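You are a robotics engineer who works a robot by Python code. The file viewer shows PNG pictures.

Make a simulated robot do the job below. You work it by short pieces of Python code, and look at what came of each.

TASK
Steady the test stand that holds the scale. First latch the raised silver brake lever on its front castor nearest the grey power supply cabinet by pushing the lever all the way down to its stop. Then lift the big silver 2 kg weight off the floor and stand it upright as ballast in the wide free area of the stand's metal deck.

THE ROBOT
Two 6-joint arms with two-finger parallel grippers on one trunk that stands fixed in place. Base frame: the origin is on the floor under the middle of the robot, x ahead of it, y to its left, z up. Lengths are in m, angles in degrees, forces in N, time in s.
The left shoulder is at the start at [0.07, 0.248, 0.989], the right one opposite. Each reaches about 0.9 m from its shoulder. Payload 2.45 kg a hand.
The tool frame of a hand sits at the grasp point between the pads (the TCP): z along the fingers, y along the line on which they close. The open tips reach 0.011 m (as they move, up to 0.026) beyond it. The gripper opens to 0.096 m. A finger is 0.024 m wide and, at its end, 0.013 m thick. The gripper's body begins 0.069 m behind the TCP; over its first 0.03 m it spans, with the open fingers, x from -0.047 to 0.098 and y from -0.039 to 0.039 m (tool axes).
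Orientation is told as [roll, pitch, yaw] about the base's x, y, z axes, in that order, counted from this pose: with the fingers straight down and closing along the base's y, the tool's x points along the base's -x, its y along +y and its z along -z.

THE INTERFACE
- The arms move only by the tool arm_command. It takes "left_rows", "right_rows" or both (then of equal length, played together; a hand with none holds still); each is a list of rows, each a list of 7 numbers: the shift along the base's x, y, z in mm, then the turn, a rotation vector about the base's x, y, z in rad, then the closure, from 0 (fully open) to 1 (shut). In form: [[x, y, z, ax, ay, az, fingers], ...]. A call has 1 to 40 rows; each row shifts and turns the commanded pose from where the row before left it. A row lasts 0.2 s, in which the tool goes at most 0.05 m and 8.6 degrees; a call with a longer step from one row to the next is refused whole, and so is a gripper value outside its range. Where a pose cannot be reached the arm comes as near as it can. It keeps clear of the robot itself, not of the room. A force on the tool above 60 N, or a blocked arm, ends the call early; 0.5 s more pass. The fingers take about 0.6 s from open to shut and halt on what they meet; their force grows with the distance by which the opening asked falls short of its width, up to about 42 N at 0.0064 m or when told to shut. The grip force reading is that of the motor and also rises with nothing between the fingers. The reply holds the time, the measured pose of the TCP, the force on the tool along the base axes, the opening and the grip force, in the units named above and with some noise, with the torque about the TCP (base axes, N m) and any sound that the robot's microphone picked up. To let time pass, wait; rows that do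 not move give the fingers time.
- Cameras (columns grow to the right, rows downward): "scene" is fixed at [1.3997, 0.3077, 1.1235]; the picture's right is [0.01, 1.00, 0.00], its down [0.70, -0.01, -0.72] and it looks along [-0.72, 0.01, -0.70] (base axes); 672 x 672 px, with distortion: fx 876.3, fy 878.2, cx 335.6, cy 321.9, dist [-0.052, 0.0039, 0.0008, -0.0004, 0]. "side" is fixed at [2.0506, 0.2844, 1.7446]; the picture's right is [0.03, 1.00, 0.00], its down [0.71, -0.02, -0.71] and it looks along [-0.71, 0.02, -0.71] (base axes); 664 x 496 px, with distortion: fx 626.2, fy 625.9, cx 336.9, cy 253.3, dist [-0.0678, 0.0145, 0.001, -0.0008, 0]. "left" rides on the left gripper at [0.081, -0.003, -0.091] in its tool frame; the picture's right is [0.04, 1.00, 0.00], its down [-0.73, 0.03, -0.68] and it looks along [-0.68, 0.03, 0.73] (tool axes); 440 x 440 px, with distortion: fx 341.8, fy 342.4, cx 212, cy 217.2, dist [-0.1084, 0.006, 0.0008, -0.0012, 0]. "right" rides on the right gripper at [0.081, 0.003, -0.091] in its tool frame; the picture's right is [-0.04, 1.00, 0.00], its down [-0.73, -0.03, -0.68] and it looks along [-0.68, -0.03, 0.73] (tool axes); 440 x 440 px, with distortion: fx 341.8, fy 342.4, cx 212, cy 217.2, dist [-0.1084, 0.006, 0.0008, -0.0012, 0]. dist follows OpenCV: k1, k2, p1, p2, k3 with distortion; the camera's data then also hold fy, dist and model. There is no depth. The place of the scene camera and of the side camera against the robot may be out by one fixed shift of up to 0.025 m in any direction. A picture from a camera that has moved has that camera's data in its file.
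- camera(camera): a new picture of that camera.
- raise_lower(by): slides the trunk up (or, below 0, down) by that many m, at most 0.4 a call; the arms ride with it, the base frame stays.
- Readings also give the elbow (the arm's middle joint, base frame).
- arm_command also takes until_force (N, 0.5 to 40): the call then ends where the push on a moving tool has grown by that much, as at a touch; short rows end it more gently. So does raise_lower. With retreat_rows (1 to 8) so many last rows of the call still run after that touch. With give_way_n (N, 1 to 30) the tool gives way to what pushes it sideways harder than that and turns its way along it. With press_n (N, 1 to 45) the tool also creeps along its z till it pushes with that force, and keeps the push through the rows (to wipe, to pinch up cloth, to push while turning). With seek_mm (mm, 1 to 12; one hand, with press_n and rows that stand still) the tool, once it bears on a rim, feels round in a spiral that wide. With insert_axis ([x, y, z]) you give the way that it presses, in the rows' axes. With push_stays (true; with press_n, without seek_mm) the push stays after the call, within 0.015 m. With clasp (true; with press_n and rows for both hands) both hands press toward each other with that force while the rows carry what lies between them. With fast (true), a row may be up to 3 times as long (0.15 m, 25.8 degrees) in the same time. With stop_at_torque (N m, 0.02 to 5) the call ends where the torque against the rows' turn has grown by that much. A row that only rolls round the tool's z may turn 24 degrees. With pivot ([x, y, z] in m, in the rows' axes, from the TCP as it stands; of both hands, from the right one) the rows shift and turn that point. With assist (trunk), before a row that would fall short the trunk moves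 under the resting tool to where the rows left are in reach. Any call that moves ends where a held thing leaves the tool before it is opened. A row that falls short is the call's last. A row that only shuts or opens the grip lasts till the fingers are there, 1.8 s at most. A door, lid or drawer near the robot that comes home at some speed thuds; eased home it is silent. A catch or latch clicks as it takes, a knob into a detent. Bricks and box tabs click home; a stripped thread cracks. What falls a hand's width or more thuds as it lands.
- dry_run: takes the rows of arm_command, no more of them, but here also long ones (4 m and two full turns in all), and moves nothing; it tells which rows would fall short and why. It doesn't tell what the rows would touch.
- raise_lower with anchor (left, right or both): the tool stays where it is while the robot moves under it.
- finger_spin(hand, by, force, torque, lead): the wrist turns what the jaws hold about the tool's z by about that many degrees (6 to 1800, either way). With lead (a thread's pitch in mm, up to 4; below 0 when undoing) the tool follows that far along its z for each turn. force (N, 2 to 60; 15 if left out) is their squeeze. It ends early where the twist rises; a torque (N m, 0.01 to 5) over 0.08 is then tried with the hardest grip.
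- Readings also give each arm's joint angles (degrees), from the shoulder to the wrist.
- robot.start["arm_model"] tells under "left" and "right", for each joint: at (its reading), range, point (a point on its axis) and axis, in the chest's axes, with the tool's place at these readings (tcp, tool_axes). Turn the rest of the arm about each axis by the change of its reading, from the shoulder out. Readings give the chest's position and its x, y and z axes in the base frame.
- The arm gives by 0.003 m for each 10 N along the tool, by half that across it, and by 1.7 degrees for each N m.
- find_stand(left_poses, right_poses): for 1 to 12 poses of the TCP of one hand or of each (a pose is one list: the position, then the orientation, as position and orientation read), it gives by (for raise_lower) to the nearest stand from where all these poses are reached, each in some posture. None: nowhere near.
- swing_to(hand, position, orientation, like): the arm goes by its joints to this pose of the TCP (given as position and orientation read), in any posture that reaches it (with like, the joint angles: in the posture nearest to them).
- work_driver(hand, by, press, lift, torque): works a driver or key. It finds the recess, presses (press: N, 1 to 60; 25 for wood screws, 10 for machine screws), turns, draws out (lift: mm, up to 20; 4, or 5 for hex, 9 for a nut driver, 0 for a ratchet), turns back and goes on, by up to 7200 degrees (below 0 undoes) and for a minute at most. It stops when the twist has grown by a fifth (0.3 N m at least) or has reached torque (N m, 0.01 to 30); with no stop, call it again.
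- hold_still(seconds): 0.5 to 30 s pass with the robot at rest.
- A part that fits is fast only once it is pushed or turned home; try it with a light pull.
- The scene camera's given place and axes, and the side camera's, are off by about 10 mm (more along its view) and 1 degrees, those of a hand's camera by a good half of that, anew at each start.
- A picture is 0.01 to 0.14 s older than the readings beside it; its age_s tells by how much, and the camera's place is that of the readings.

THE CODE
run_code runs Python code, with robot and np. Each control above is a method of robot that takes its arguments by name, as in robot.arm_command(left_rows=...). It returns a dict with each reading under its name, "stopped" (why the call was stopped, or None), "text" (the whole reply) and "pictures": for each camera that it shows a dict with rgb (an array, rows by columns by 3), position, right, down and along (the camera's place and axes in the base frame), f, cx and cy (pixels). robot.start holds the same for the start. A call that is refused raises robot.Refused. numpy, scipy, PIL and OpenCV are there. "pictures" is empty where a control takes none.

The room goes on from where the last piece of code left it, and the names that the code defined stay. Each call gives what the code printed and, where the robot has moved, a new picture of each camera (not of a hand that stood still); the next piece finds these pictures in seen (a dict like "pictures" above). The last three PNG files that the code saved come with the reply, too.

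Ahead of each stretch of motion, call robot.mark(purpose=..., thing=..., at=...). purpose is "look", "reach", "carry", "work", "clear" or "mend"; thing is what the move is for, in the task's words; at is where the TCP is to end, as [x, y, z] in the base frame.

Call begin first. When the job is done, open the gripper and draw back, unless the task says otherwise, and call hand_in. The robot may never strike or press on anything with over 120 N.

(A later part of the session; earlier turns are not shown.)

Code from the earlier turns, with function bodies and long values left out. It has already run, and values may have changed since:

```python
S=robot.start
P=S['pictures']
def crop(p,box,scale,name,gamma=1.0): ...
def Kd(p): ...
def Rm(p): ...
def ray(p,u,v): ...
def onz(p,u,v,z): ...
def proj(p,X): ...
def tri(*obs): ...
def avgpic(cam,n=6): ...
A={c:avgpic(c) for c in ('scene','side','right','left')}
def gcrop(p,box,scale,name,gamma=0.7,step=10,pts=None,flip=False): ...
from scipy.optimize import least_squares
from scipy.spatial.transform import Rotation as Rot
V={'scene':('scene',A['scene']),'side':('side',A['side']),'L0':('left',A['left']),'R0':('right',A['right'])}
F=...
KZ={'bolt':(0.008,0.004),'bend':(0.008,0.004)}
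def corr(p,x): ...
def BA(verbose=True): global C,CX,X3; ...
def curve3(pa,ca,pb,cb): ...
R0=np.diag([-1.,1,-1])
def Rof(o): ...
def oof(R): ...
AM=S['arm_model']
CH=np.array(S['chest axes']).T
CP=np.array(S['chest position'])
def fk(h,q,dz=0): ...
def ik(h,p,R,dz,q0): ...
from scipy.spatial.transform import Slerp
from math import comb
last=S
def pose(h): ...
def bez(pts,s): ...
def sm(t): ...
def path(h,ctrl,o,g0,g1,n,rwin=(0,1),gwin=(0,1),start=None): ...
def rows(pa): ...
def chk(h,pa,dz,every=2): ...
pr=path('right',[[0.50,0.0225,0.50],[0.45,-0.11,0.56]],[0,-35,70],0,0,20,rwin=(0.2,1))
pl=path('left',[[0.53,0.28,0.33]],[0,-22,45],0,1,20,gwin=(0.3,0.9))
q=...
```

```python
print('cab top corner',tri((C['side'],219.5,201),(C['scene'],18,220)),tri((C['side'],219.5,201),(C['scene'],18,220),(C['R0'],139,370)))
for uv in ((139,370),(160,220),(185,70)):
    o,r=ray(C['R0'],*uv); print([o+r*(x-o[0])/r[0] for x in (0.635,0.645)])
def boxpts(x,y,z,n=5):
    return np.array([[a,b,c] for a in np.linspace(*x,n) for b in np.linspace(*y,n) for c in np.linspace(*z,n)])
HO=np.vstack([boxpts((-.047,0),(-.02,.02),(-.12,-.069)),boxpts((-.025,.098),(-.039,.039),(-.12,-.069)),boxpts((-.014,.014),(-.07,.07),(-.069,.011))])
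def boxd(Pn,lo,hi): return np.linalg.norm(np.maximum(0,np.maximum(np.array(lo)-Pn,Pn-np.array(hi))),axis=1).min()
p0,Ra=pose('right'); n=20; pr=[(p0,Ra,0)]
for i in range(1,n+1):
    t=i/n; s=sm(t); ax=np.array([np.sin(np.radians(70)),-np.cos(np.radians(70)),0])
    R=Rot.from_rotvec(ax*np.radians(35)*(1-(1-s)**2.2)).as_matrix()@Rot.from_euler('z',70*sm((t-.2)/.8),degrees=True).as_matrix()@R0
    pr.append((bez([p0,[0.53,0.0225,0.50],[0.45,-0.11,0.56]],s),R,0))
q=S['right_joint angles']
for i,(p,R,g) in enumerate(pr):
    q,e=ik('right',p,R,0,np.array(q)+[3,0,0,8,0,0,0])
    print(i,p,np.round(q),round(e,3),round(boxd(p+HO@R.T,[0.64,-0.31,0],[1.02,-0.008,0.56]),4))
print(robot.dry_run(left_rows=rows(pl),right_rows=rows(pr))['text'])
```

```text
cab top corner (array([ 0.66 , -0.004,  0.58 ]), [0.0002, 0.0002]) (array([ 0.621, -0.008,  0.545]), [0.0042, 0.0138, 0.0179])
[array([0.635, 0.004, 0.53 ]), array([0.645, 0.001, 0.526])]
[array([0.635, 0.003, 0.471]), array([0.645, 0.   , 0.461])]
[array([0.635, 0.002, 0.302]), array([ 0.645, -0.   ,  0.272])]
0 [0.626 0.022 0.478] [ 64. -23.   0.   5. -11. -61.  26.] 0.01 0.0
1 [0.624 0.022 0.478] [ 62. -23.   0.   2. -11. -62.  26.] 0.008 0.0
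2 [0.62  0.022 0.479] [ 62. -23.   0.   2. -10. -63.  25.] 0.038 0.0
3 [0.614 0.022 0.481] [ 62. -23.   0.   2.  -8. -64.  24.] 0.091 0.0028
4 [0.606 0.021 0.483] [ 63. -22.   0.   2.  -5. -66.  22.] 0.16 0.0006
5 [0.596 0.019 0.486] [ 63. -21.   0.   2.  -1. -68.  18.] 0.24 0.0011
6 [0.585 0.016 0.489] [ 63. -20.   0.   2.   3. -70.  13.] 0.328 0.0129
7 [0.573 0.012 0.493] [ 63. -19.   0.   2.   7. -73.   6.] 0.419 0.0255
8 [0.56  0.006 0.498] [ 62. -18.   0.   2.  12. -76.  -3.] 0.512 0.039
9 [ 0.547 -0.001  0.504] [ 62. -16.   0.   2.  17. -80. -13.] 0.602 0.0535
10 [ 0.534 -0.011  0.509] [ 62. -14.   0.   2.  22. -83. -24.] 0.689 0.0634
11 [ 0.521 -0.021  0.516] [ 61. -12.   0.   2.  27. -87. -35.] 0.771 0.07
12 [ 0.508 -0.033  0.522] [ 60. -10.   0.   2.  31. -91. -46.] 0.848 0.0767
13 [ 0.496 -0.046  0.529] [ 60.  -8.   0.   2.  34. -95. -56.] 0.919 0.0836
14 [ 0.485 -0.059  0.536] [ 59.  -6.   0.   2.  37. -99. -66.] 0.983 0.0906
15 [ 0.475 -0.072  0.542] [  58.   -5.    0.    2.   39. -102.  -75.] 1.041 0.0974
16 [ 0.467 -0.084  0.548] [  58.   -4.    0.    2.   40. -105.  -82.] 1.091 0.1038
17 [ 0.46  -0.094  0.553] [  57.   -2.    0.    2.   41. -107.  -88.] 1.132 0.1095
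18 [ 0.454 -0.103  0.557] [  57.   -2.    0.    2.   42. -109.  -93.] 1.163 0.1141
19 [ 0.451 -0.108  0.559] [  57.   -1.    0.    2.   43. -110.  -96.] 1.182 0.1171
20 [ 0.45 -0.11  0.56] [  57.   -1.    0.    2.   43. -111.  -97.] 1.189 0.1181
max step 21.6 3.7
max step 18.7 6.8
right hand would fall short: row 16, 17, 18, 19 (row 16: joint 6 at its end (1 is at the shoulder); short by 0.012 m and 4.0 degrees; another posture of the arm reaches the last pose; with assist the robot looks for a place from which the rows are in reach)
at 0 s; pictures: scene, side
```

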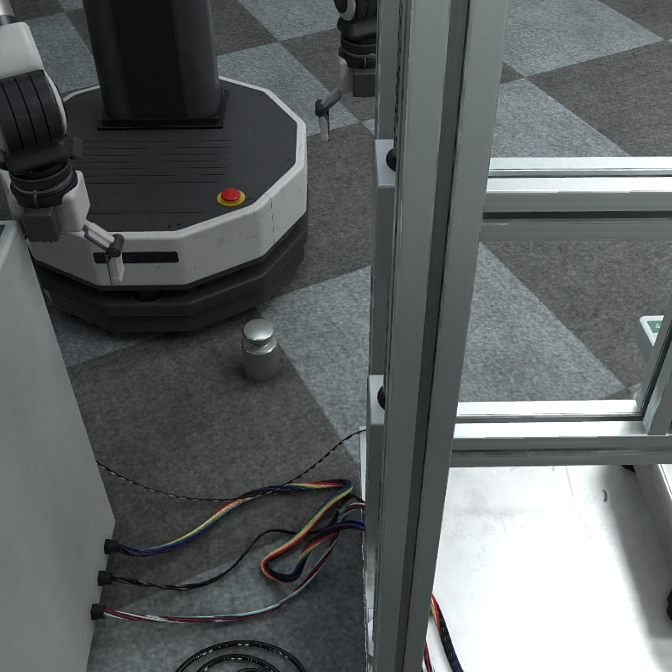

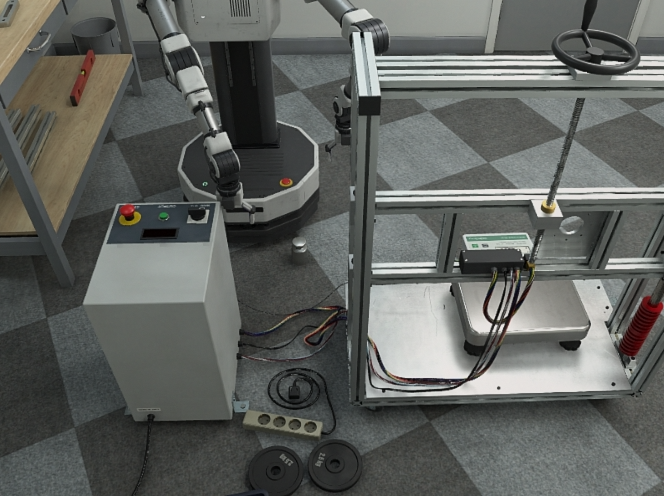

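```python
for h in AM: AM[h]['range'][3][0]=17
AM['right']['range'][1][0]=-23.7
def rpath(c1,end,yaw,tilt,n=20):
    p0,Ra=pose('right'); pr=[(p0,Ra,0)]
    for i in range(1,n+1):
        t=i/n; s=sm(t); ax=np.array([np.sin(np.radians(yaw)),-np.cos(np.radians(yaw)),0])
        R=Rot.from_rotvec(ax*np.radians(tilt)*(1-(1-s)**2.2)).as_matrix()@Rot.from_euler('z',yaw*sm((t-.2)/.8),degrees=True).as_matrix()@R0
        pr.append((bez([p0,c1,end],s),R,0))
    return pr
for args in [([0.53,0.06,0.49],[0.46,-0.08,0.53],60,28),([0.53,0.06,0.49],[0.47,-0.05,0.53],55,32)]:
    pr=rpath(*args); q=S['right_joint angles']
    for i,(p,R,g) in enumerate(pr):
        q,e=ik('right',p,R,0,q)
        print(i,p,np.round(q),round(e,3),round(boxd(p+HO@R.T,[0.656,-0.31,0],[1.02,-0.003,0.582]),4))
    print(robot.dry_run(left_rows=rows(pl),right_rows=rows(pr))['text'])
```

```text
0 [0.626 0.022 0.478] [ 70. -23.   0.  17. -10. -54.  28.] 0.005 0.0053
1 [0.624 0.023 0.478] [ 71. -23.   0.  20.  -9. -53.  28.] 0.0 0.0054
2 [0.62  0.024 0.479] [ 75. -24.   0.  28.  -7. -47.  27.] 0.006 0.005
3 [0.614 0.026 0.479] [ 78. -24.   0.  35.  -2. -41.  25.] 0.025 0.0042
4 [0.606 0.028 0.481] [ 81. -24.   0.  43.   4. -35.  20.] 0.045 0.0083
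5 [0.596 0.03  0.482] [ 84. -24.   0.  50.  13. -29.  12.] 0.064 0.0182
6 [0.585 0.03  0.484] [ 87. -24.   0.  57.  25. -23.  -2.] 0.079 0.0299
7 [0.574 0.03  0.487] [ 89. -24.   0.  64.  43. -19. -22.] 0.089 0.0424
8 [0.561 0.027 0.49 ] [ 91. -24.   0.  70.  65. -17. -49.] 0.093 0.0554
9 [0.549 0.022 0.493] [ 92. -24.   0.  76.  88. -17. -77.] 0.09 0.0688
10 [0.536 0.016 0.497] [  94.  -24.    0.   81.  107.  -19. -100.] 0.081 0.0803
11 [0.524 0.007 0.501] [  95.  -24.    0.   86.  119.  -22. -119.] 0.065 0.0867
12 [ 0.512 -0.003  0.505] [  96.  -24.    0.   91.  129.  -25. -134.] 0.043 0.093
13 [ 0.501 -0.015  0.51 ] [  98.  -24.    0.   95.  136.  -28. -147.] 0.016 0.0991
14 [ 0.491 -0.028  0.514] [  99.  -23.    0.   99.  140.  -30. -157.] 0.0 0.105
15 [ 0.483 -0.041  0.518] [  99.  -22.    0.  102.  141.  -33. -166.] 0.0 0.1106
16 [ 0.475 -0.053  0.522] [ 100.  -20.    0.  105.  141.  -34. -172.] 0.007 0.1157
17 [ 0.469 -0.064  0.525] [ 100.  -18.    0.  106.  136.  -33. -172.] 0.055 0.1201
18 [ 0.464 -0.072  0.528] [ 101.  -17.    0.  106.  131.  -32. -172.] 0.09 0.1236
19 [ 0.461 -0.078  0.529] [ 101.  -16.    0.  106.  129.  -32. -172.] 0.111 0.1258
20 [ 0.46 -0.08  0.53] [ 101.  -16.    0.  106.  128.  -31. -172.] 0.119 0.1266
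max step 21.6 3.7
max step 16.7 5.8
right hand would fall short: row 2, 3, 4, 5, 6, 7, 8, 9, 11, 20 (row 2: joint 2 at its end (1 is at the shoulder); short by 0.005 m and 1.0 degrees; another posture of the arm reaches the last pose; with assist the robot looks for a place from which the rows are in reach)
0 [0.626 0.022 0.478] [ 70. -23.   0.  17. -10. -54.  28.] 0.005 0.0053
1 [0.624 0.023 0.478] [ 71. -24.   0.  20.  -9. -53.  28.] 0.0 0.0053
2 [0.62  0.024 0.479] [ 75. -24.   0.  29.  -6. -46.  27.] 0.008 0.0049
3 [0.614 0.027 0.479] [ 79. -24.   0.  37.  -2. -40.  24.] 0.028 0.0039
4 [0.606 0.029 0.481] [ 82. -24.   0.  44.   5. -33.  19.] 0.05 0.0091
5 [0.597 0.031 0.482] [ 85. -24.   0.  52.  15. -26.   9.] 0.07 0.0196
6 [0.586 0.032 0.484] [ 87. -24.   0.  59.  30. -20.  -7.] 0.087 0.0317
7 [0.575 0.032 0.487] [ 89. -24.   0.  66.  54. -17. -33.] 0.1 0.0446
8 [0.563 0.031 0.49 ] [ 91. -24.   0.  71.  81. -16. -64.] 0.106 0.0578
9 [0.551 0.028 0.493] [ 92. -24.   0.  77. 104. -18. -91.] 0.107 0.0711
10 [0.539 0.023 0.497] [  93.  -24.    0.   82.  119.  -22. -111.] 0.103 0.0784
11 [0.527 0.017 0.501] [  94.  -24.    0.   87.  128.  -26. -126.] 0.093 0.0844
12 [0.517 0.009 0.505] [  95.  -24.    0.   91.  135.  -30. -139.] 0.078 0.0902
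13 [0.507 0.    0.51 ] [  96.  -24.    0.   95.  140.  -33. -149.] 0.059 0.0956
14 [ 0.498 -0.009  0.514] [  97.  -24.    0.   98.  144.  -35. -158.] 0.038 0.1008
15 [ 0.49  -0.019  0.518] [  98.  -24.    0.  101.  147.  -37. -165.] 0.016 0.1055
16 [ 0.483 -0.029  0.522] [  99.  -23.    0.  104.  148.  -39. -172.] 0.0 0.1098
17 [ 0.477 -0.037  0.525] [  99.  -22.    0.  105.  144.  -38. -172.] 0.045 0.1133
18 [ 0.473 -0.044  0.528] [ 100.  -21.    0.  105.  141.  -37. -172.] 0.079 0.1161
19 [ 0.471 -0.048  0.529] [ 100.  -20.    0.  106.  138.  -36. -172.] 0.101 0.1179
20 [ 0.47 -0.05  0.53] [ 101.  -20.    0.  106.  138.  -36. -172.] 0.108 0.1185
max step 21.6 3.7
max step 14.1 5.4
right hand would fall short: row 2, 3, 4, 5, 6, 7, 8, 9, 10, 11, 13 (row 2: joint 2 at its end (1 is at the shoulder); short by 0.005 m and 1.0 degrees; another posture of the arm reaches the last pose; with assist the robot looks for a place from which the rows are in reach)
at 0 s; pictures: scene, side
```

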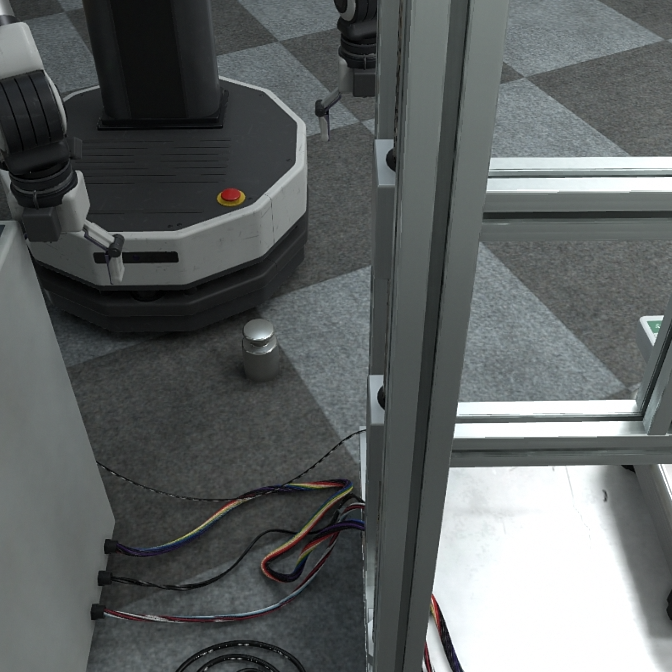

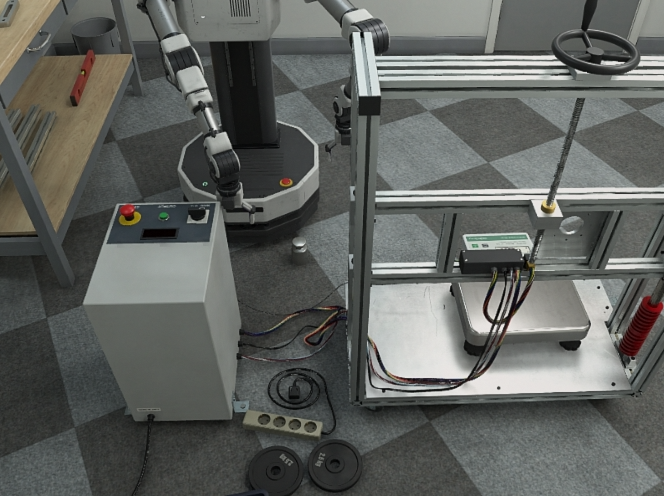

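```python
q0=np.array(AM['right']['at']); qe,e=ik('right',np.array([0.485,-0.08,0.54]),Rof([0,-33,49]),0,[100,-17,0,100,100,-25,-135]); print(qe,e)
pS,RS=pose('right'); f0,Rf0=fk('right',q0); off=pS-f0[-1]; Roff=RS@Rf0.T
def jp(x,n=22):
    c1=q0+(qe-q0)/3+np.insert(x[:6],2,0); c2=q0+(qe-q0)*2/3+np.insert(x[6:],2,0); out=[];qs=[]
    for i in range(n+1):
        q=bez([q0,c1,c2,qe],sm(i/n)); f,R=fk('right',q); out.append((f[-1]+off,Roff@R,0)); qs.append(q)
    return out,np.array(qs)
cl=lambda p,R:boxd(p+HO@R.T,[0.656,-0.31,0],[1.02,-0.003,0.582])
def cost(x):
    o,qs=jp(x); s=sm(np.arange(len(o))/(len(o)-1)); Pn=np.array([a[0] for a in o])
    c=np.array([cl(p,R) for p,R,g in o])
    dR=np.array([Rot.from_matrix(b[1]@a[1].T).as_rotvec() for a,b in zip(o[:-1],o[1:])])
    return np.r_[100*np.maximum(0,np.minimum(0.005+0.12*s,0.04)-c),np.maximum(0,-23.57+np.minimum(s*6,1.2)-qs[:,1]),20*np.diff(Pn,axis=0).ravel(),2*dR.ravel()]
sol=least_squares(cost,np.zeros(12),x_scale=10,max_nfev=40); pr,qs=jp(sol.x)
for (p,R,g),q in zip(pr,qs): print(p,oof(R).round(0),q.round(1),round(cl(p,R),4))
print(robot.dry_run(right_rows=rows(pr))['text'])
```

```text
[ 101.673  -15.143    0.     107.41   138.908  -36.836 -172.   ] 0.11727925688414347
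[0.626 0.022 0.478] [ 0.  0. -0.] [ 73.2 -23.6   0.   24.   -8.5 -50.6  28. ] 0.0053
[0.623 0.024 0.477] [1. 0. 2.] [ 73.7 -23.5   0.   25.3  -7.1 -49.8  25.7] 0.0062
[0.616 0.027 0.476] [3. 1. 6.] [ 75.2 -23.4   0.   29.   -3.2 -47.7  19.1] 0.0083
[0.605 0.031 0.476] [ 7.  2. 12.] [ 77.5 -23.2   0.   34.4   2.7 -44.6   9.1] 0.0126
[0.593 0.034 0.477] [10.  1. 18.] [ 80.3 -23.    0.   41.   10.4 -40.7  -3.2] 0.0157
[0.582 0.034 0.48 ] [14. -1. 24.] [ 83.2 -22.8   0.   48.1  19.1 -36.5 -16.8] 0.0201
[0.573 0.031 0.484] [16. -4. 28.] [ 86.1 -22.5   0.   55.2  28.6 -32.3 -30.8] 0.0267
[0.565 0.024 0.489] [17. -7. 31.] [ 88.8 -22.2   0.   61.8  38.4 -28.5 -44.6] 0.0361
[0.559 0.015 0.494] [ 17. -10.  34.] [ 91.1 -21.9   0.   67.5  48.3 -25.2 -57.6] 0.0438
[0.554 0.005 0.499] [ 16. -12.  35.] [ 93.  -21.5   0.   72.4  57.9 -22.7 -69.5] 0.0488
[ 0.55  -0.004  0.502] [ 15. -13.  36.] [ 94.5 -21.1   0.   76.4  67.3 -21.  -80.4] 0.0523
[ 0.545 -0.012  0.505] [ 14. -14.  36.] [ 95.5 -20.7   0.   79.7  76.2 -20.2 -90.3] 0.0563
[ 0.541 -0.019  0.507] [ 15. -16.  35.] [ 96.3 -20.2   0.   82.4  84.8 -20.3 -99.6] 0.0606
[ 0.536 -0.023  0.509] [ 15. -17.  35.] [  96.8  -19.7    0.    84.9   92.9  -21.2 -108.4] 0.0651
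[ 0.531 -0.027  0.511] [ 15. -19.  35.] [  97.3  -19.1    0.    87.4  100.7  -22.7 -117.2] 0.0696
[ 0.526 -0.032  0.514] [ 16. -20.  35.] [  97.8  -18.5    0.    90.   108.1  -24.7 -126.1] 0.074
[ 0.52  -0.037  0.518] [ 16. -23.  36.] [  98.4  -17.8    0.    92.9  115.   -27.  -135. ] 0.0785
[ 0.514 -0.044  0.522] [ 15. -25.  37.] [  99.   -17.2    0.    96.1  121.4  -29.4 -144. ] 0.0832
[ 0.507 -0.052  0.527] [ 13. -27.  39.] [  99.7  -16.5    0.    99.3  127.1  -31.7 -152.5] 0.0882
[ 0.501 -0.061  0.531] [ 11. -28.  41.] [ 100.4  -16.     0.   102.4  131.9  -33.8 -160.2] 0.0932
[ 0.495 -0.069  0.535] [  9. -29.  43.] [ 101.1  -15.5    0.   105.   135.7  -35.4 -166.4] 0.0979
[ 0.491 -0.075  0.538] [  7. -29.  45.] [ 101.5  -15.2    0.   106.8  138.1  -36.5 -170.5] 0.1013
[ 0.49  -0.077  0.539] [  7. -29.  45.] [ 101.7  -15.1    0.   107.4  138.9  -36.8 -172. ] 0.1025
max step 12.2 7.4
every row is in reach
at 0 s; pictures: scene, side
```

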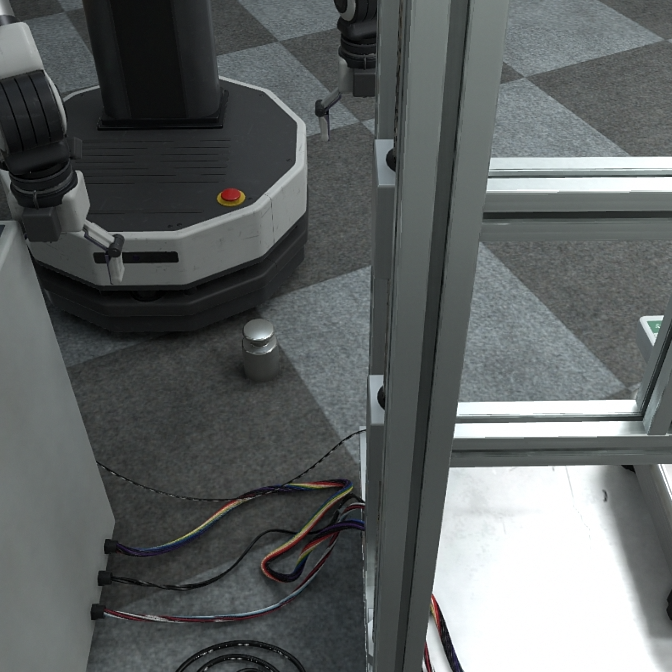

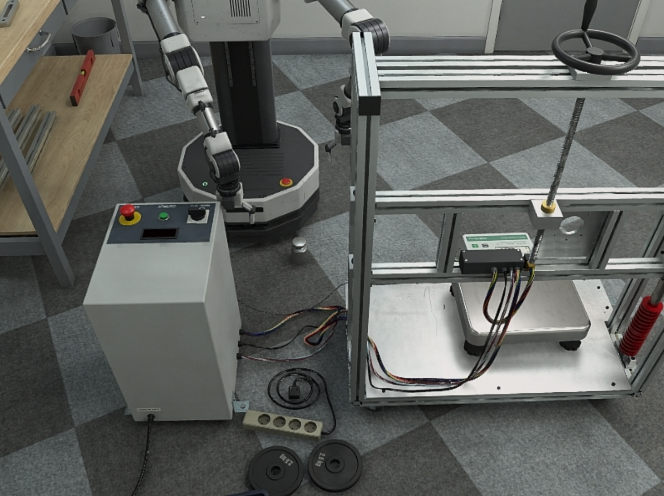

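```python
TC={}
for h,v in (('left','L0'),('right','R0')):
    p,R=np.array(S[h+'_position']),Rof(S[h+'_orientation']); c=C[v]
    TC[h]=(R.T@(np.array(c['position'])-p),Rm(c)@R)
def vcam(h,p,R):
    c=dict(P[h]); c['position']=p+R@TC[h][0]; c['right'],c['down'],c['along']=TC[h][1]@R.T; return c
def ec(x):
    q=np.insert(x,2,0); f,R=fk('right',q,-0.39); uv=proj(vcam('right',f[-1],R),[0.69,0.35,0.1])[0]
    return np.r_[(f[-1][0]-0.485)*300,(f[-1][2]-0.15)*200,(f[-1][1]+0.06)*30,(uv[0]-250)/20,(uv[1]-260)/30,max(0,-155-q[6]),max(0,-21-q[1])]
x=least_squares(ec,[100,-19,101,122,-36,-150]).x; qe=np.insert(x,2,0); print(qe,ec(x))
sol=least_squares(cost,np.zeros(12),x_scale=10,max_nfev=40); pr,qs=jp(sol.x)
for (p,R,g),q in zip(pr,qs): print(p,oof(R).round(0),q.round(1),round(cl(p,R),4))
print('extent',(pr[-1][0]+HO@pr[-1][1].T).max(0),(pr[-1][0]+HO@pr[-1][1].T).min(0),fk('right',qe,-0.39)[0])
pl=path('left',[[0.53,0.28,0.33]],[0,-22,45],0,1,22,gwin=(0.3,0.9))
print(proj(vcam('left',pl[-1][0],pl[-1][1]),[0.69,0.35,0.1]))
print(robot.dry_run(left_rows=rows(pl),right_rows=rows(pr))['text'])
```

```text
[ 100.622  -13.563    0.     101.661  116.32   -35.5   -155.   ] [ 0. -0.  0.  0.  0.  0.  0.]
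[0.626 0.022 0.478] [ 0.  0. -0.] [ 73.2 -23.6   0.   24.   -8.5 -50.6  28. ] 0.0053
[0.623 0.024 0.477] [1. 0. 2.] [ 73.7 -23.5   0.   25.3  -7.1 -49.9  25.6] 0.0062
[0.615 0.028 0.476] [3. 2. 6.] [ 75.2 -23.4   0.   28.9  -3.1 -47.9  19.1] 0.0085
[0.605 0.032 0.476] [ 7.  2. 11.] [ 77.5 -23.2   0.   34.2   3.  -45.    9.2] 0.0128
[0.593 0.035 0.478] [11.  2. 18.] [ 80.2 -23.    0.   40.6  10.6 -41.4  -2.8] 0.016
[0.581 0.035 0.481] [14.  0. 23.] [ 83.1 -22.8   0.   47.5  19.1 -37.6 -16. ] 0.0202
[0.571 0.032 0.486] [16. -3. 28.] [ 85.9 -22.5   0.   54.4  27.9 -33.8 -29.3] 0.0266
[0.563 0.026 0.491] [18. -5. 31.] [ 88.5 -22.2   0.   60.6  36.7 -30.4 -42. ] 0.0353
[0.557 0.018 0.495] [18. -8. 33.] [ 90.7 -21.9   0.   66.1  45.1 -27.6 -53.5] 0.0437
[0.552 0.01  0.499] [ 17. -10.  35.] [ 92.5 -21.5   0.   70.5  52.9 -25.5 -63.8] 0.0495
[0.547 0.002 0.502] [ 17. -11.  36.] [ 93.8 -21.1   0.   74.1  60.1 -24.1 -72.8] 0.0543
[ 0.543 -0.004  0.505] [ 17. -13.  36.] [ 94.7 -20.7   0.   76.9  66.8 -23.6 -80.8] 0.0588
[ 0.539 -0.009  0.507] [ 18. -14.  36.] [ 95.4 -20.1   0.   79.2  72.9 -23.8 -88.2] 0.0629
[ 0.534 -0.012  0.509] [ 19. -15.  37.] [ 95.8 -19.5   0.   81.2  78.7 -24.5 -95.3] 0.0668
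[ 0.529 -0.016  0.511] [ 19. -17.  37.] [  96.2  -18.8    0.    83.3   84.3  -25.8 -102.6] 0.0709
[ 0.524 -0.02   0.514] [ 20. -18.  38.] [  96.7  -18.     0.    85.6   89.8  -27.3 -110.3] 0.0752
[ 0.518 -0.025  0.518] [ 21. -21.  39.] [  97.2  -17.1    0.    88.1   95.3  -29.  -118.4] 0.0798
[ 0.512 -0.031  0.522] [ 21. -23.  40.] [  97.9  -16.3    0.    91.   100.5  -30.7 -126.8] 0.0845
[ 0.505 -0.038  0.526] [ 20. -25.  42.] [  98.6  -15.4    0.    94.   105.4  -32.3 -135.2] 0.0893
[ 0.499 -0.045  0.531] [ 18. -27.  44.] [  99.3  -14.7    0.    96.9  109.7  -33.6 -142.9] 0.0941
[ 0.493 -0.051  0.535] [ 17. -28.  46.] [ 100.   -14.1    0.    99.4  113.2  -34.6 -149.2] 0.0982
[ 0.489 -0.056  0.537] [ 16. -29.  47.] [ 100.5  -13.7    0.   101.   115.5  -35.3 -153.5] 0.1013
[ 0.488 -0.058  0.538] [ 15. -29.  48.] [ 100.6  -13.6    0.   101.7  116.3  -35.5 -155. ] 0.1024
extent [ 0.554 -0.004  0.667] [ 0.385 -0.206  0.506] [[ 0.069 -0.177  0.599]
 [ 0.069 -0.249  0.599]
 [ 0.177 -0.223  0.619]
 [ 0.434 -0.161  0.635]
 [ 0.463 -0.159  0.535]
 [ 0.46  -0.169  0.324]
 [ 0.467 -0.14   0.278]
 [ 0.485 -0.06   0.15 ]]
[[148.821  85.72 ]]
max step 19.7 3.4
max step 12.5 7.2
every row is in reach
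at 0 s; pictures: scene, side
```

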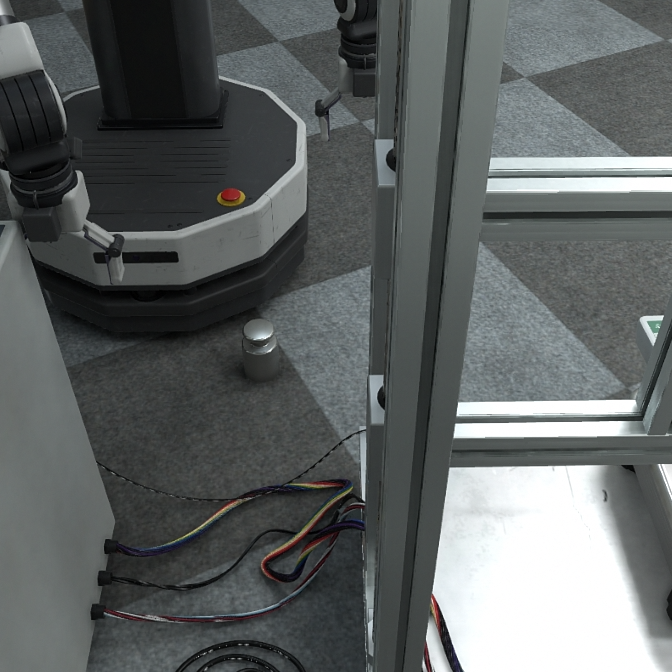

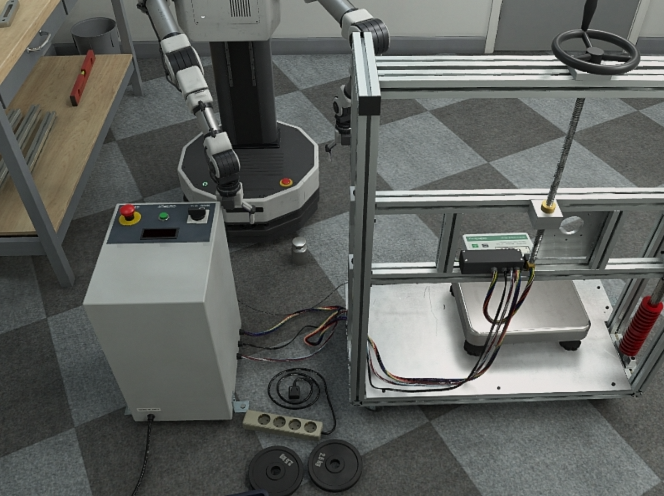

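```python
robot.mark(purpose='reach',thing='silver brake lever on the front castor',at=[0.53,0.28,0.33])
last=robot.arm_command(left_rows=rows(pl),right_rows=rows(pr)); print(last['text'])
```

```text
max step 19.7 3.4
max step 12.5 7.2
clock: 5.7
left_position: [0.5296, 0.2798, 0.3309]
left_orientation: [0.0, -21.8, 44.8]
left_ft_force: [0.4, -0.4, -0.5]
left_wrist_torque: [0.04, -0.02, 0.01]
left_finger_gap: 0.0
left_grip_force: 33.6
left_joint angles: [70.0, -2.4, 0.0, 64.5, 60.2, 19.4, -13.9]
left_elbow: [0.4098, 0.2344, 0.8316]
right_position: [0.4859, -0.0603, 0.5393]
right_orientation: [15.5, -28.9, 47.6]
right_ft_force: [-0.2, 0.0, -0.9]
right_wrist_torque: [-0.01, 0.02, 0.0]
right_finger_gap: 0.096
right_grip_force: 0.0
right_joint angles: [100.8, -13.6, 0.0, 102.3, 116.9, -35.7, -155.4]
right_elbow: [0.4329, -0.1603, 1.0261]
left joints allow a turn about the tool's z of: [160.0, -190.0]
right joints allow a turn about the tool's z of: [320.0, -10.0]
trunk travel left (down, up): [-0.473, 0.367]
chest position: [0.0041, 0.0004, 0.9879]
chest axes: [[1.0, 0.0, -0.0042], [0.0, 1.0, -0.0004], [0.0042, 0.0004, 1.0]]
at 6 s; pictures: scene, right, left, side
```

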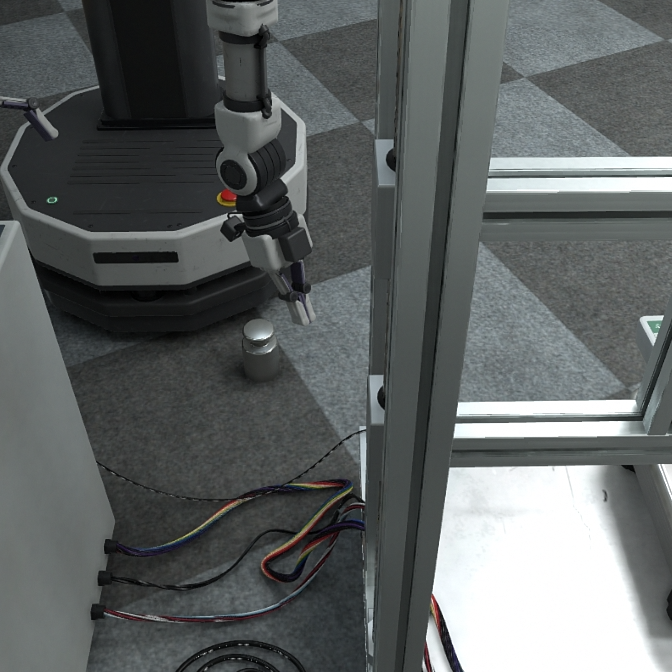

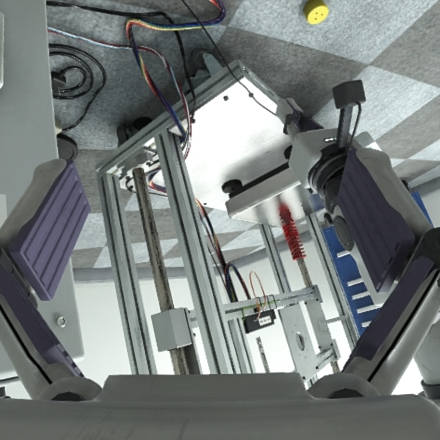

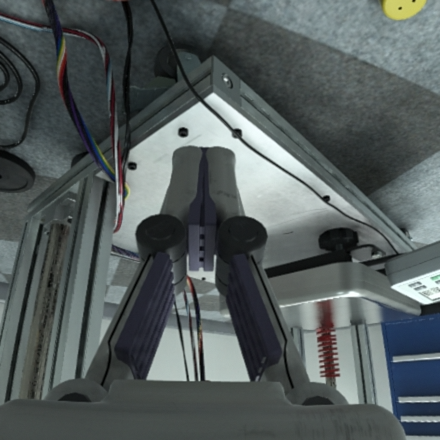

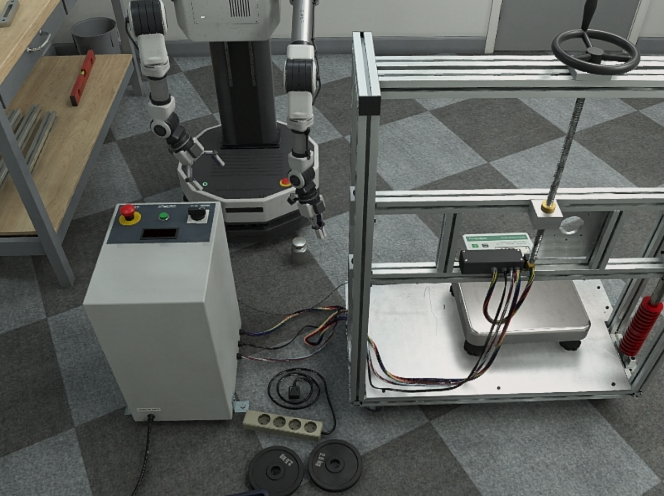

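```python
V['L1']=('left',avgpic('left',8)); V['R1']=('right',avgpic('right',8))
gcrop(V['L1'][1],(100,10,260,180),6,'a.png',gamma=0.5,flip=True)
gcrop(V['R1'][1],(150,20,270,140),8,'b.png',gamma=0.5,flip=True)
gcrop(V['R1'][1],(80,100,360,400),3.5,'c.png',gamma=0.8,flip=True,step=20)
```

```text
at 6 s; pictures: a.png, b.png, c.png
```

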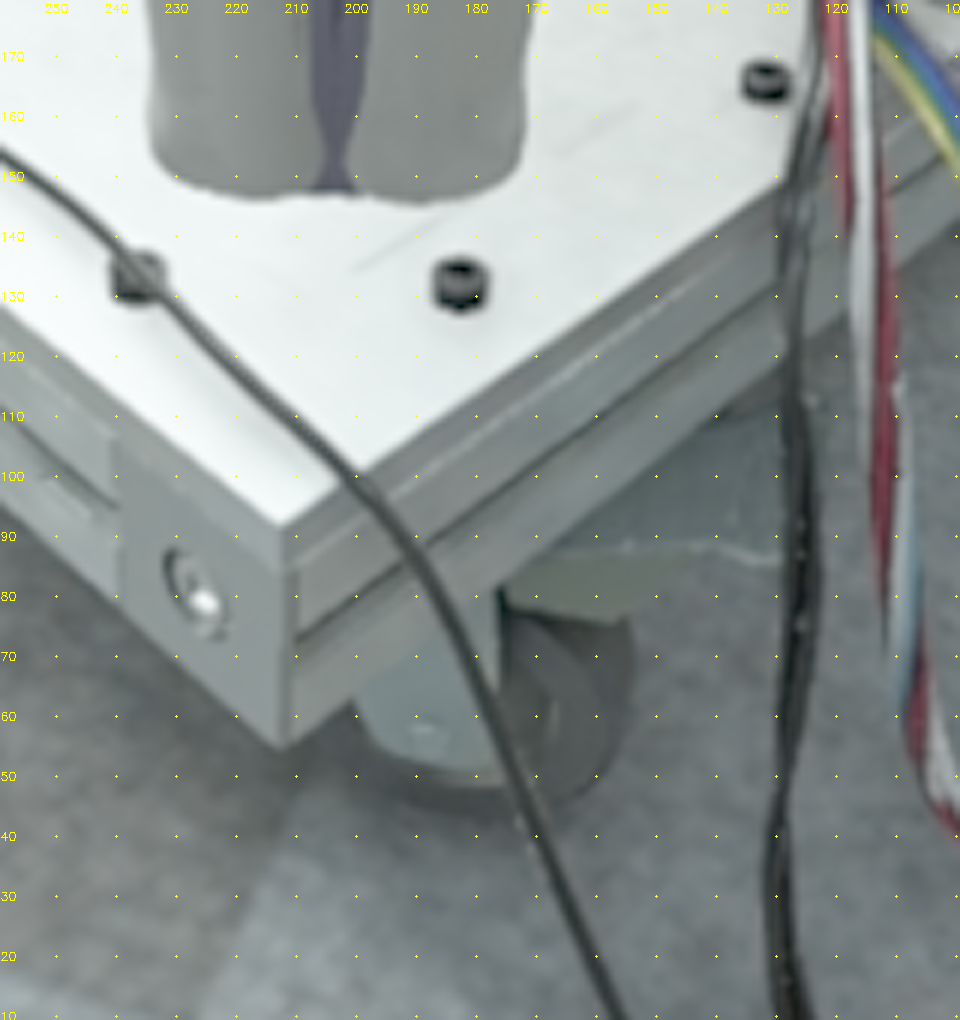

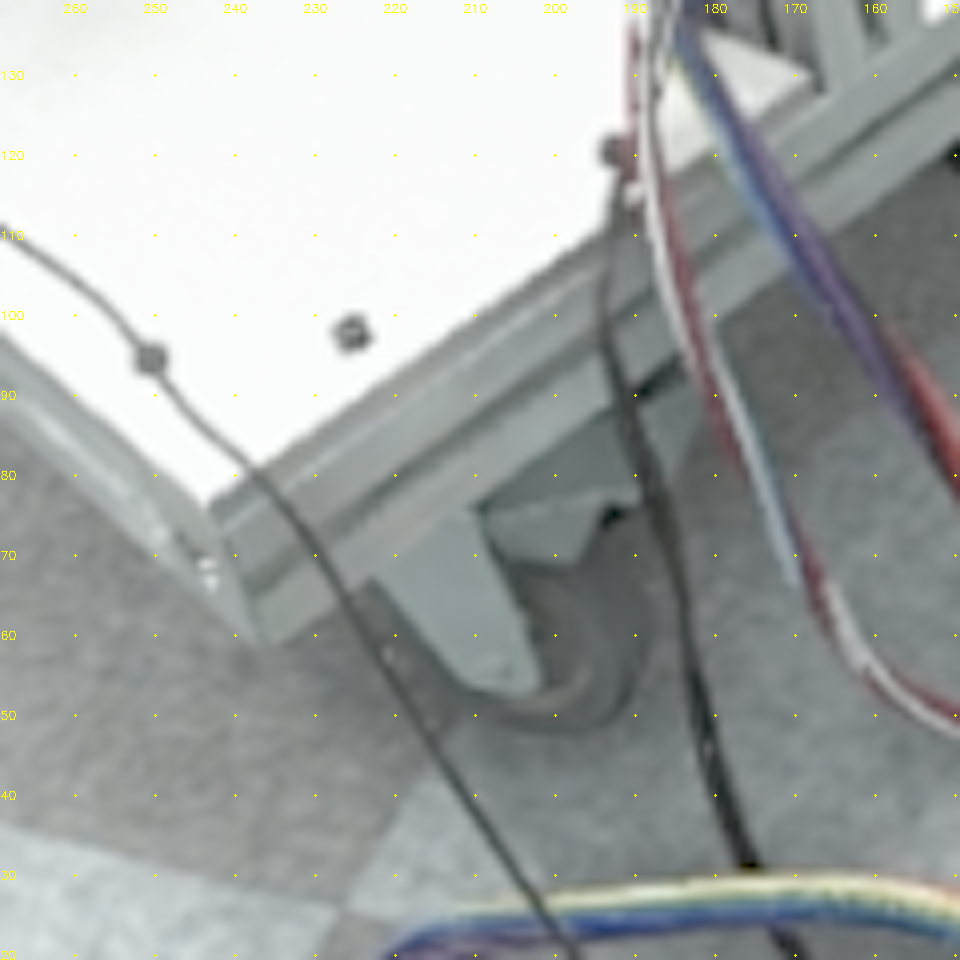

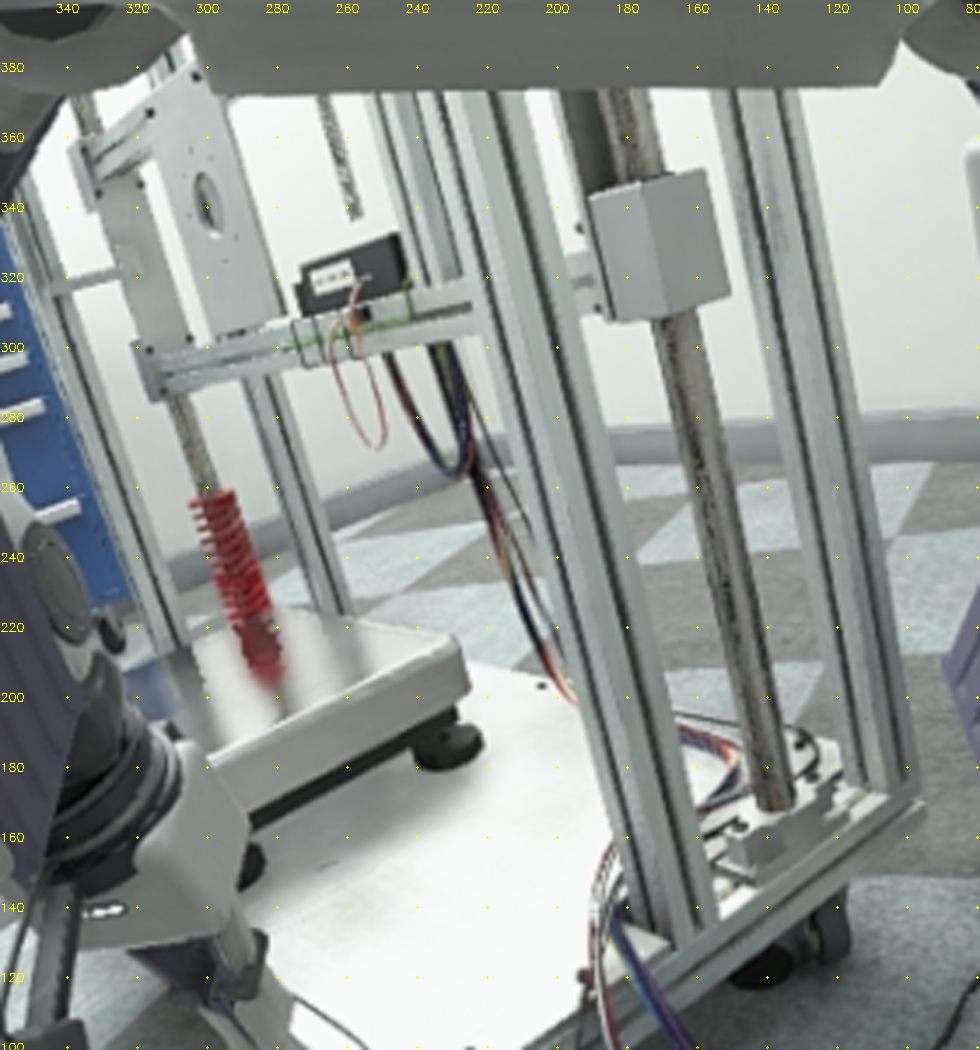

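```python
F['corner'].update({'L1':(212.5,92),'R1':(243.2,75.8)})
F['k1']={'L0':(229.6,247.5),'L1':(236.5,134),'R1':(250.7,95)}
F['k2']={'L0':(206,262),'L1':(182.7,133.3),'R1':(225.5,98.2)}
F['k3']={'L0':(205.3,291.7),'L1':(131.8,166.8),'R1':(192.3,120.7)}
F['cb']={'L0':(197.3,217.5),'L1':(212.5,55),'R1':(236.8,58.3)}
F['tile']={'L0':(214.3,179.5),'R1':(226.5,24.5)}; KZ['tile']=(0,0.001)
F['axle']={'L1':(188,57.5),'R1':(206.3,55.5)}
F['tip']={'L1':(203,147.5),'scene':(306,323),'side':(322,239)}
BA()
def onx(p,u,v,x):
    o,r=ray(p,u,v); return o+r*(x-o[0])/r[0]
a=onx(C['R0'],89,140,0.658); b=onz(C['R0'],80,112,a[2]); c=onx(C['R0'],54,101,b[0]); d=onz(C['R0'],39,54,c[2]); print('adapter',a,b,c,d)
p,R=pose('left'); print('tip in tool',R.T@(X3['tip']-p))
print('lever edge');curve3(C['L1'],[(168,86.5),(155,88),(143,88.5),(135,86),(130,85.5)],C['R1'],[(208,75.5),(200,76.5),(194,78),(190,76.5),(185,76.5)])
print('crossbar',tri((C['R1'],215,318),(C['scene'],470,402)),tri((C['R1'],191,343),(C['scene'],369,375)))
```

```text
scene [ 9.4 -7.2  2.3] [-0.4  -0.16  0.29]
side [-1.9 -7.6 18.9] [ 0.12 -0.3   0.66]
left [ 6.4  2.7 -2.8] [ 0.71  0.14 -0.04]
right [3.1 3.1 3.7] [ 0.16 -0.01  0.01]
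s1 [1.047 0.105 0.037] {'L0': 0.3, 'R0': 0.2, 'side': 0.1}
s2 [1.056 0.152 0.037] {'L0': 0.2, 'R0': 0.1, 'side': 0.1}
s3 [1.066 0.199 0.037] {'L0': 0.1, 'R0': 0.0, 'side': 0.1}
s4 [1.076 0.246 0.037] {'L0': 0.1, 'R0': 0.1, 'side': 0.0}
p1 [1.206 0.146 0.022] {'L0': 0.3, 'R0': 0.3, 'side': 0.1}
p2 [1.188 0.318 0.022] {'L0': 0.3, 'R0': 0.2, 'side': 0.1}
bolt [0.98  0.033 0.005] {'L0': 0.3, 'R0': 0.4, 'side': 0.4}
g1 [0.722 0.02  0.049] {'R0': 0.2, 'side': 0.2, 'scene': 0.3}
g2 [0.771 0.02  0.047] {'R0': 0.0, 'side': 0.3, 'scene': 0.1}
g3 [0.821 0.02  0.049] {'R0': 0.1, 'side': 0.3, 'scene': 0.1}
wt [0.337 0.201 0.098] {'L0': 0.0, 'scene': 0.1, 'side': 0.3}
corner [0.601 0.364 0.165] {'L0': 0.1, 'scene': 0.4, 'L1': 0.4, 'R1': 0.7}
scr [1.036 0.462 0.169] {'L0': 0.2, 'side': 0.2}
bend [0.725 0.225 0.007] {'L0': 0.4, 'R0': 0.2, 'scene': 0.5, 'side': 0.8}
ft [0.632 0.076 0.462] {'scene': 0.2, 'side': 0.2}
k1 [0.619 0.419 0.17 ] {'L0': 0.3, 'L1': 0.0, 'R1': 0.3}
k2 [0.657 0.382 0.17 ] {'L0': 0.5, 'L1': 0.2, 'R1': 0.2}
k3 [0.746 0.382 0.17 ] {'L0': 0.4, 'L1': 0.4, 'R1': 0.3}
cb [0.601 0.364 0.118] {'L0': 0.3, 'L1': 0.4, 'R1': 0.6}
tile [0.606 0.394 0.   ] {'L0': 0.9, 'R1': 0.6}
axle [0.674 0.396 0.033] {'L1': 0.1, 'R1': 0.2}
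tip [0.533 0.288 0.3  ] {'L1': 0.2, 'scene': 0.9, 'side': 0.3}
adapter [ 0.658 -0.055  0.372] [ 0.638 -0.056  0.372] [ 0.638 -0.08   0.352] [ 0.607 -0.08   0.352]
tip in tool [0.004 0.003 0.032]
lever edge
(168, 86.5) [208.  76.] (array([0.672, 0.369, 0.107]), [0.001, 0.001])
(155, 88) [202.  76.] (array([0.68 , 0.358, 0.11 ]), [0.0, 0.0])
(143, 88.5) [197.  77.] (array([0.688, 0.348, 0.113]), [0.0, 0.0])
(135, 86) [198.  77.] (array([0.677, 0.332, 0.129]), [0.0, 0.0])
(130, 85.5) [197.  77.] (array([0.676, 0.325, 0.134]), [0.0, 0.0])
crossbar (array([0.879, 0.45 , 0.556]), [0.0149, 0.0149]) (array([0.882, 0.36 , 0.592]), [0.0135, 0.0135])
at 6 s; pictures: none, as the robot has not moved
```

```python
robot.mark(purpose='reach',thing='silver brake lever on the front castor',at=[0.53,0.28,0.33])
last=robot.raise_lower(by=-0.39,anchor='left'); print(last['text'])
V['R2']=('right',avgpic('right',10))
uv=proj(V['R2'][1],[0.69,0.35,0.1])[0].astype(int);print(uv)
gcrop(V['R2'][1],(uv[0]-50,uv[1]-70,uv[0]+70,uv[1]+50),8,'b.png',gamma=0.55,flip=True)
```

```text
clock: 12.0
left_position: [0.5278, 0.2809, 0.3309]
left_orientation: [0.2, -21.8, 44.9]
left_ft_force: [-0.5, -0.2, 0.2]
left_wrist_torque: [0.03, -0.02, 0.02]
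left_finger_gap: 0.0
left_grip_force: 33.6
left_joint angles: [131.0, -4.9, 0.0, 118.3, 80.9, 13.4, -33.3]
left_elbow: [0.3732, 0.2143, 0.8219]
right_position: [0.4863, -0.0595, 0.1506]
right_orientation: [15.6, -28.8, 47.5]
right_ft_force: [0.1, 0.5, -0.5]
right_wrist_torque: [0.01, 0.03, 0.02]
right_finger_gap: 0.096
right_grip_force: 0.0
right_joint angles: [100.7, -13.6, 0.0, 101.9, 116.4, -35.5, -154.8]
right_elbow: [0.4352, -0.1581, 0.639]
trunk travel left (down, up): [-0.083, 0.757]
chest position: [0.0025, 0.0011, 0.5986]
chest axes: [[1.0, 0.0, -0.0042], [0.0, 1.0, -0.0004], [0.0042, 0.0004, 1.0]]
[252 259]
at 12 s; pictures: scene, right, side, b.png
```

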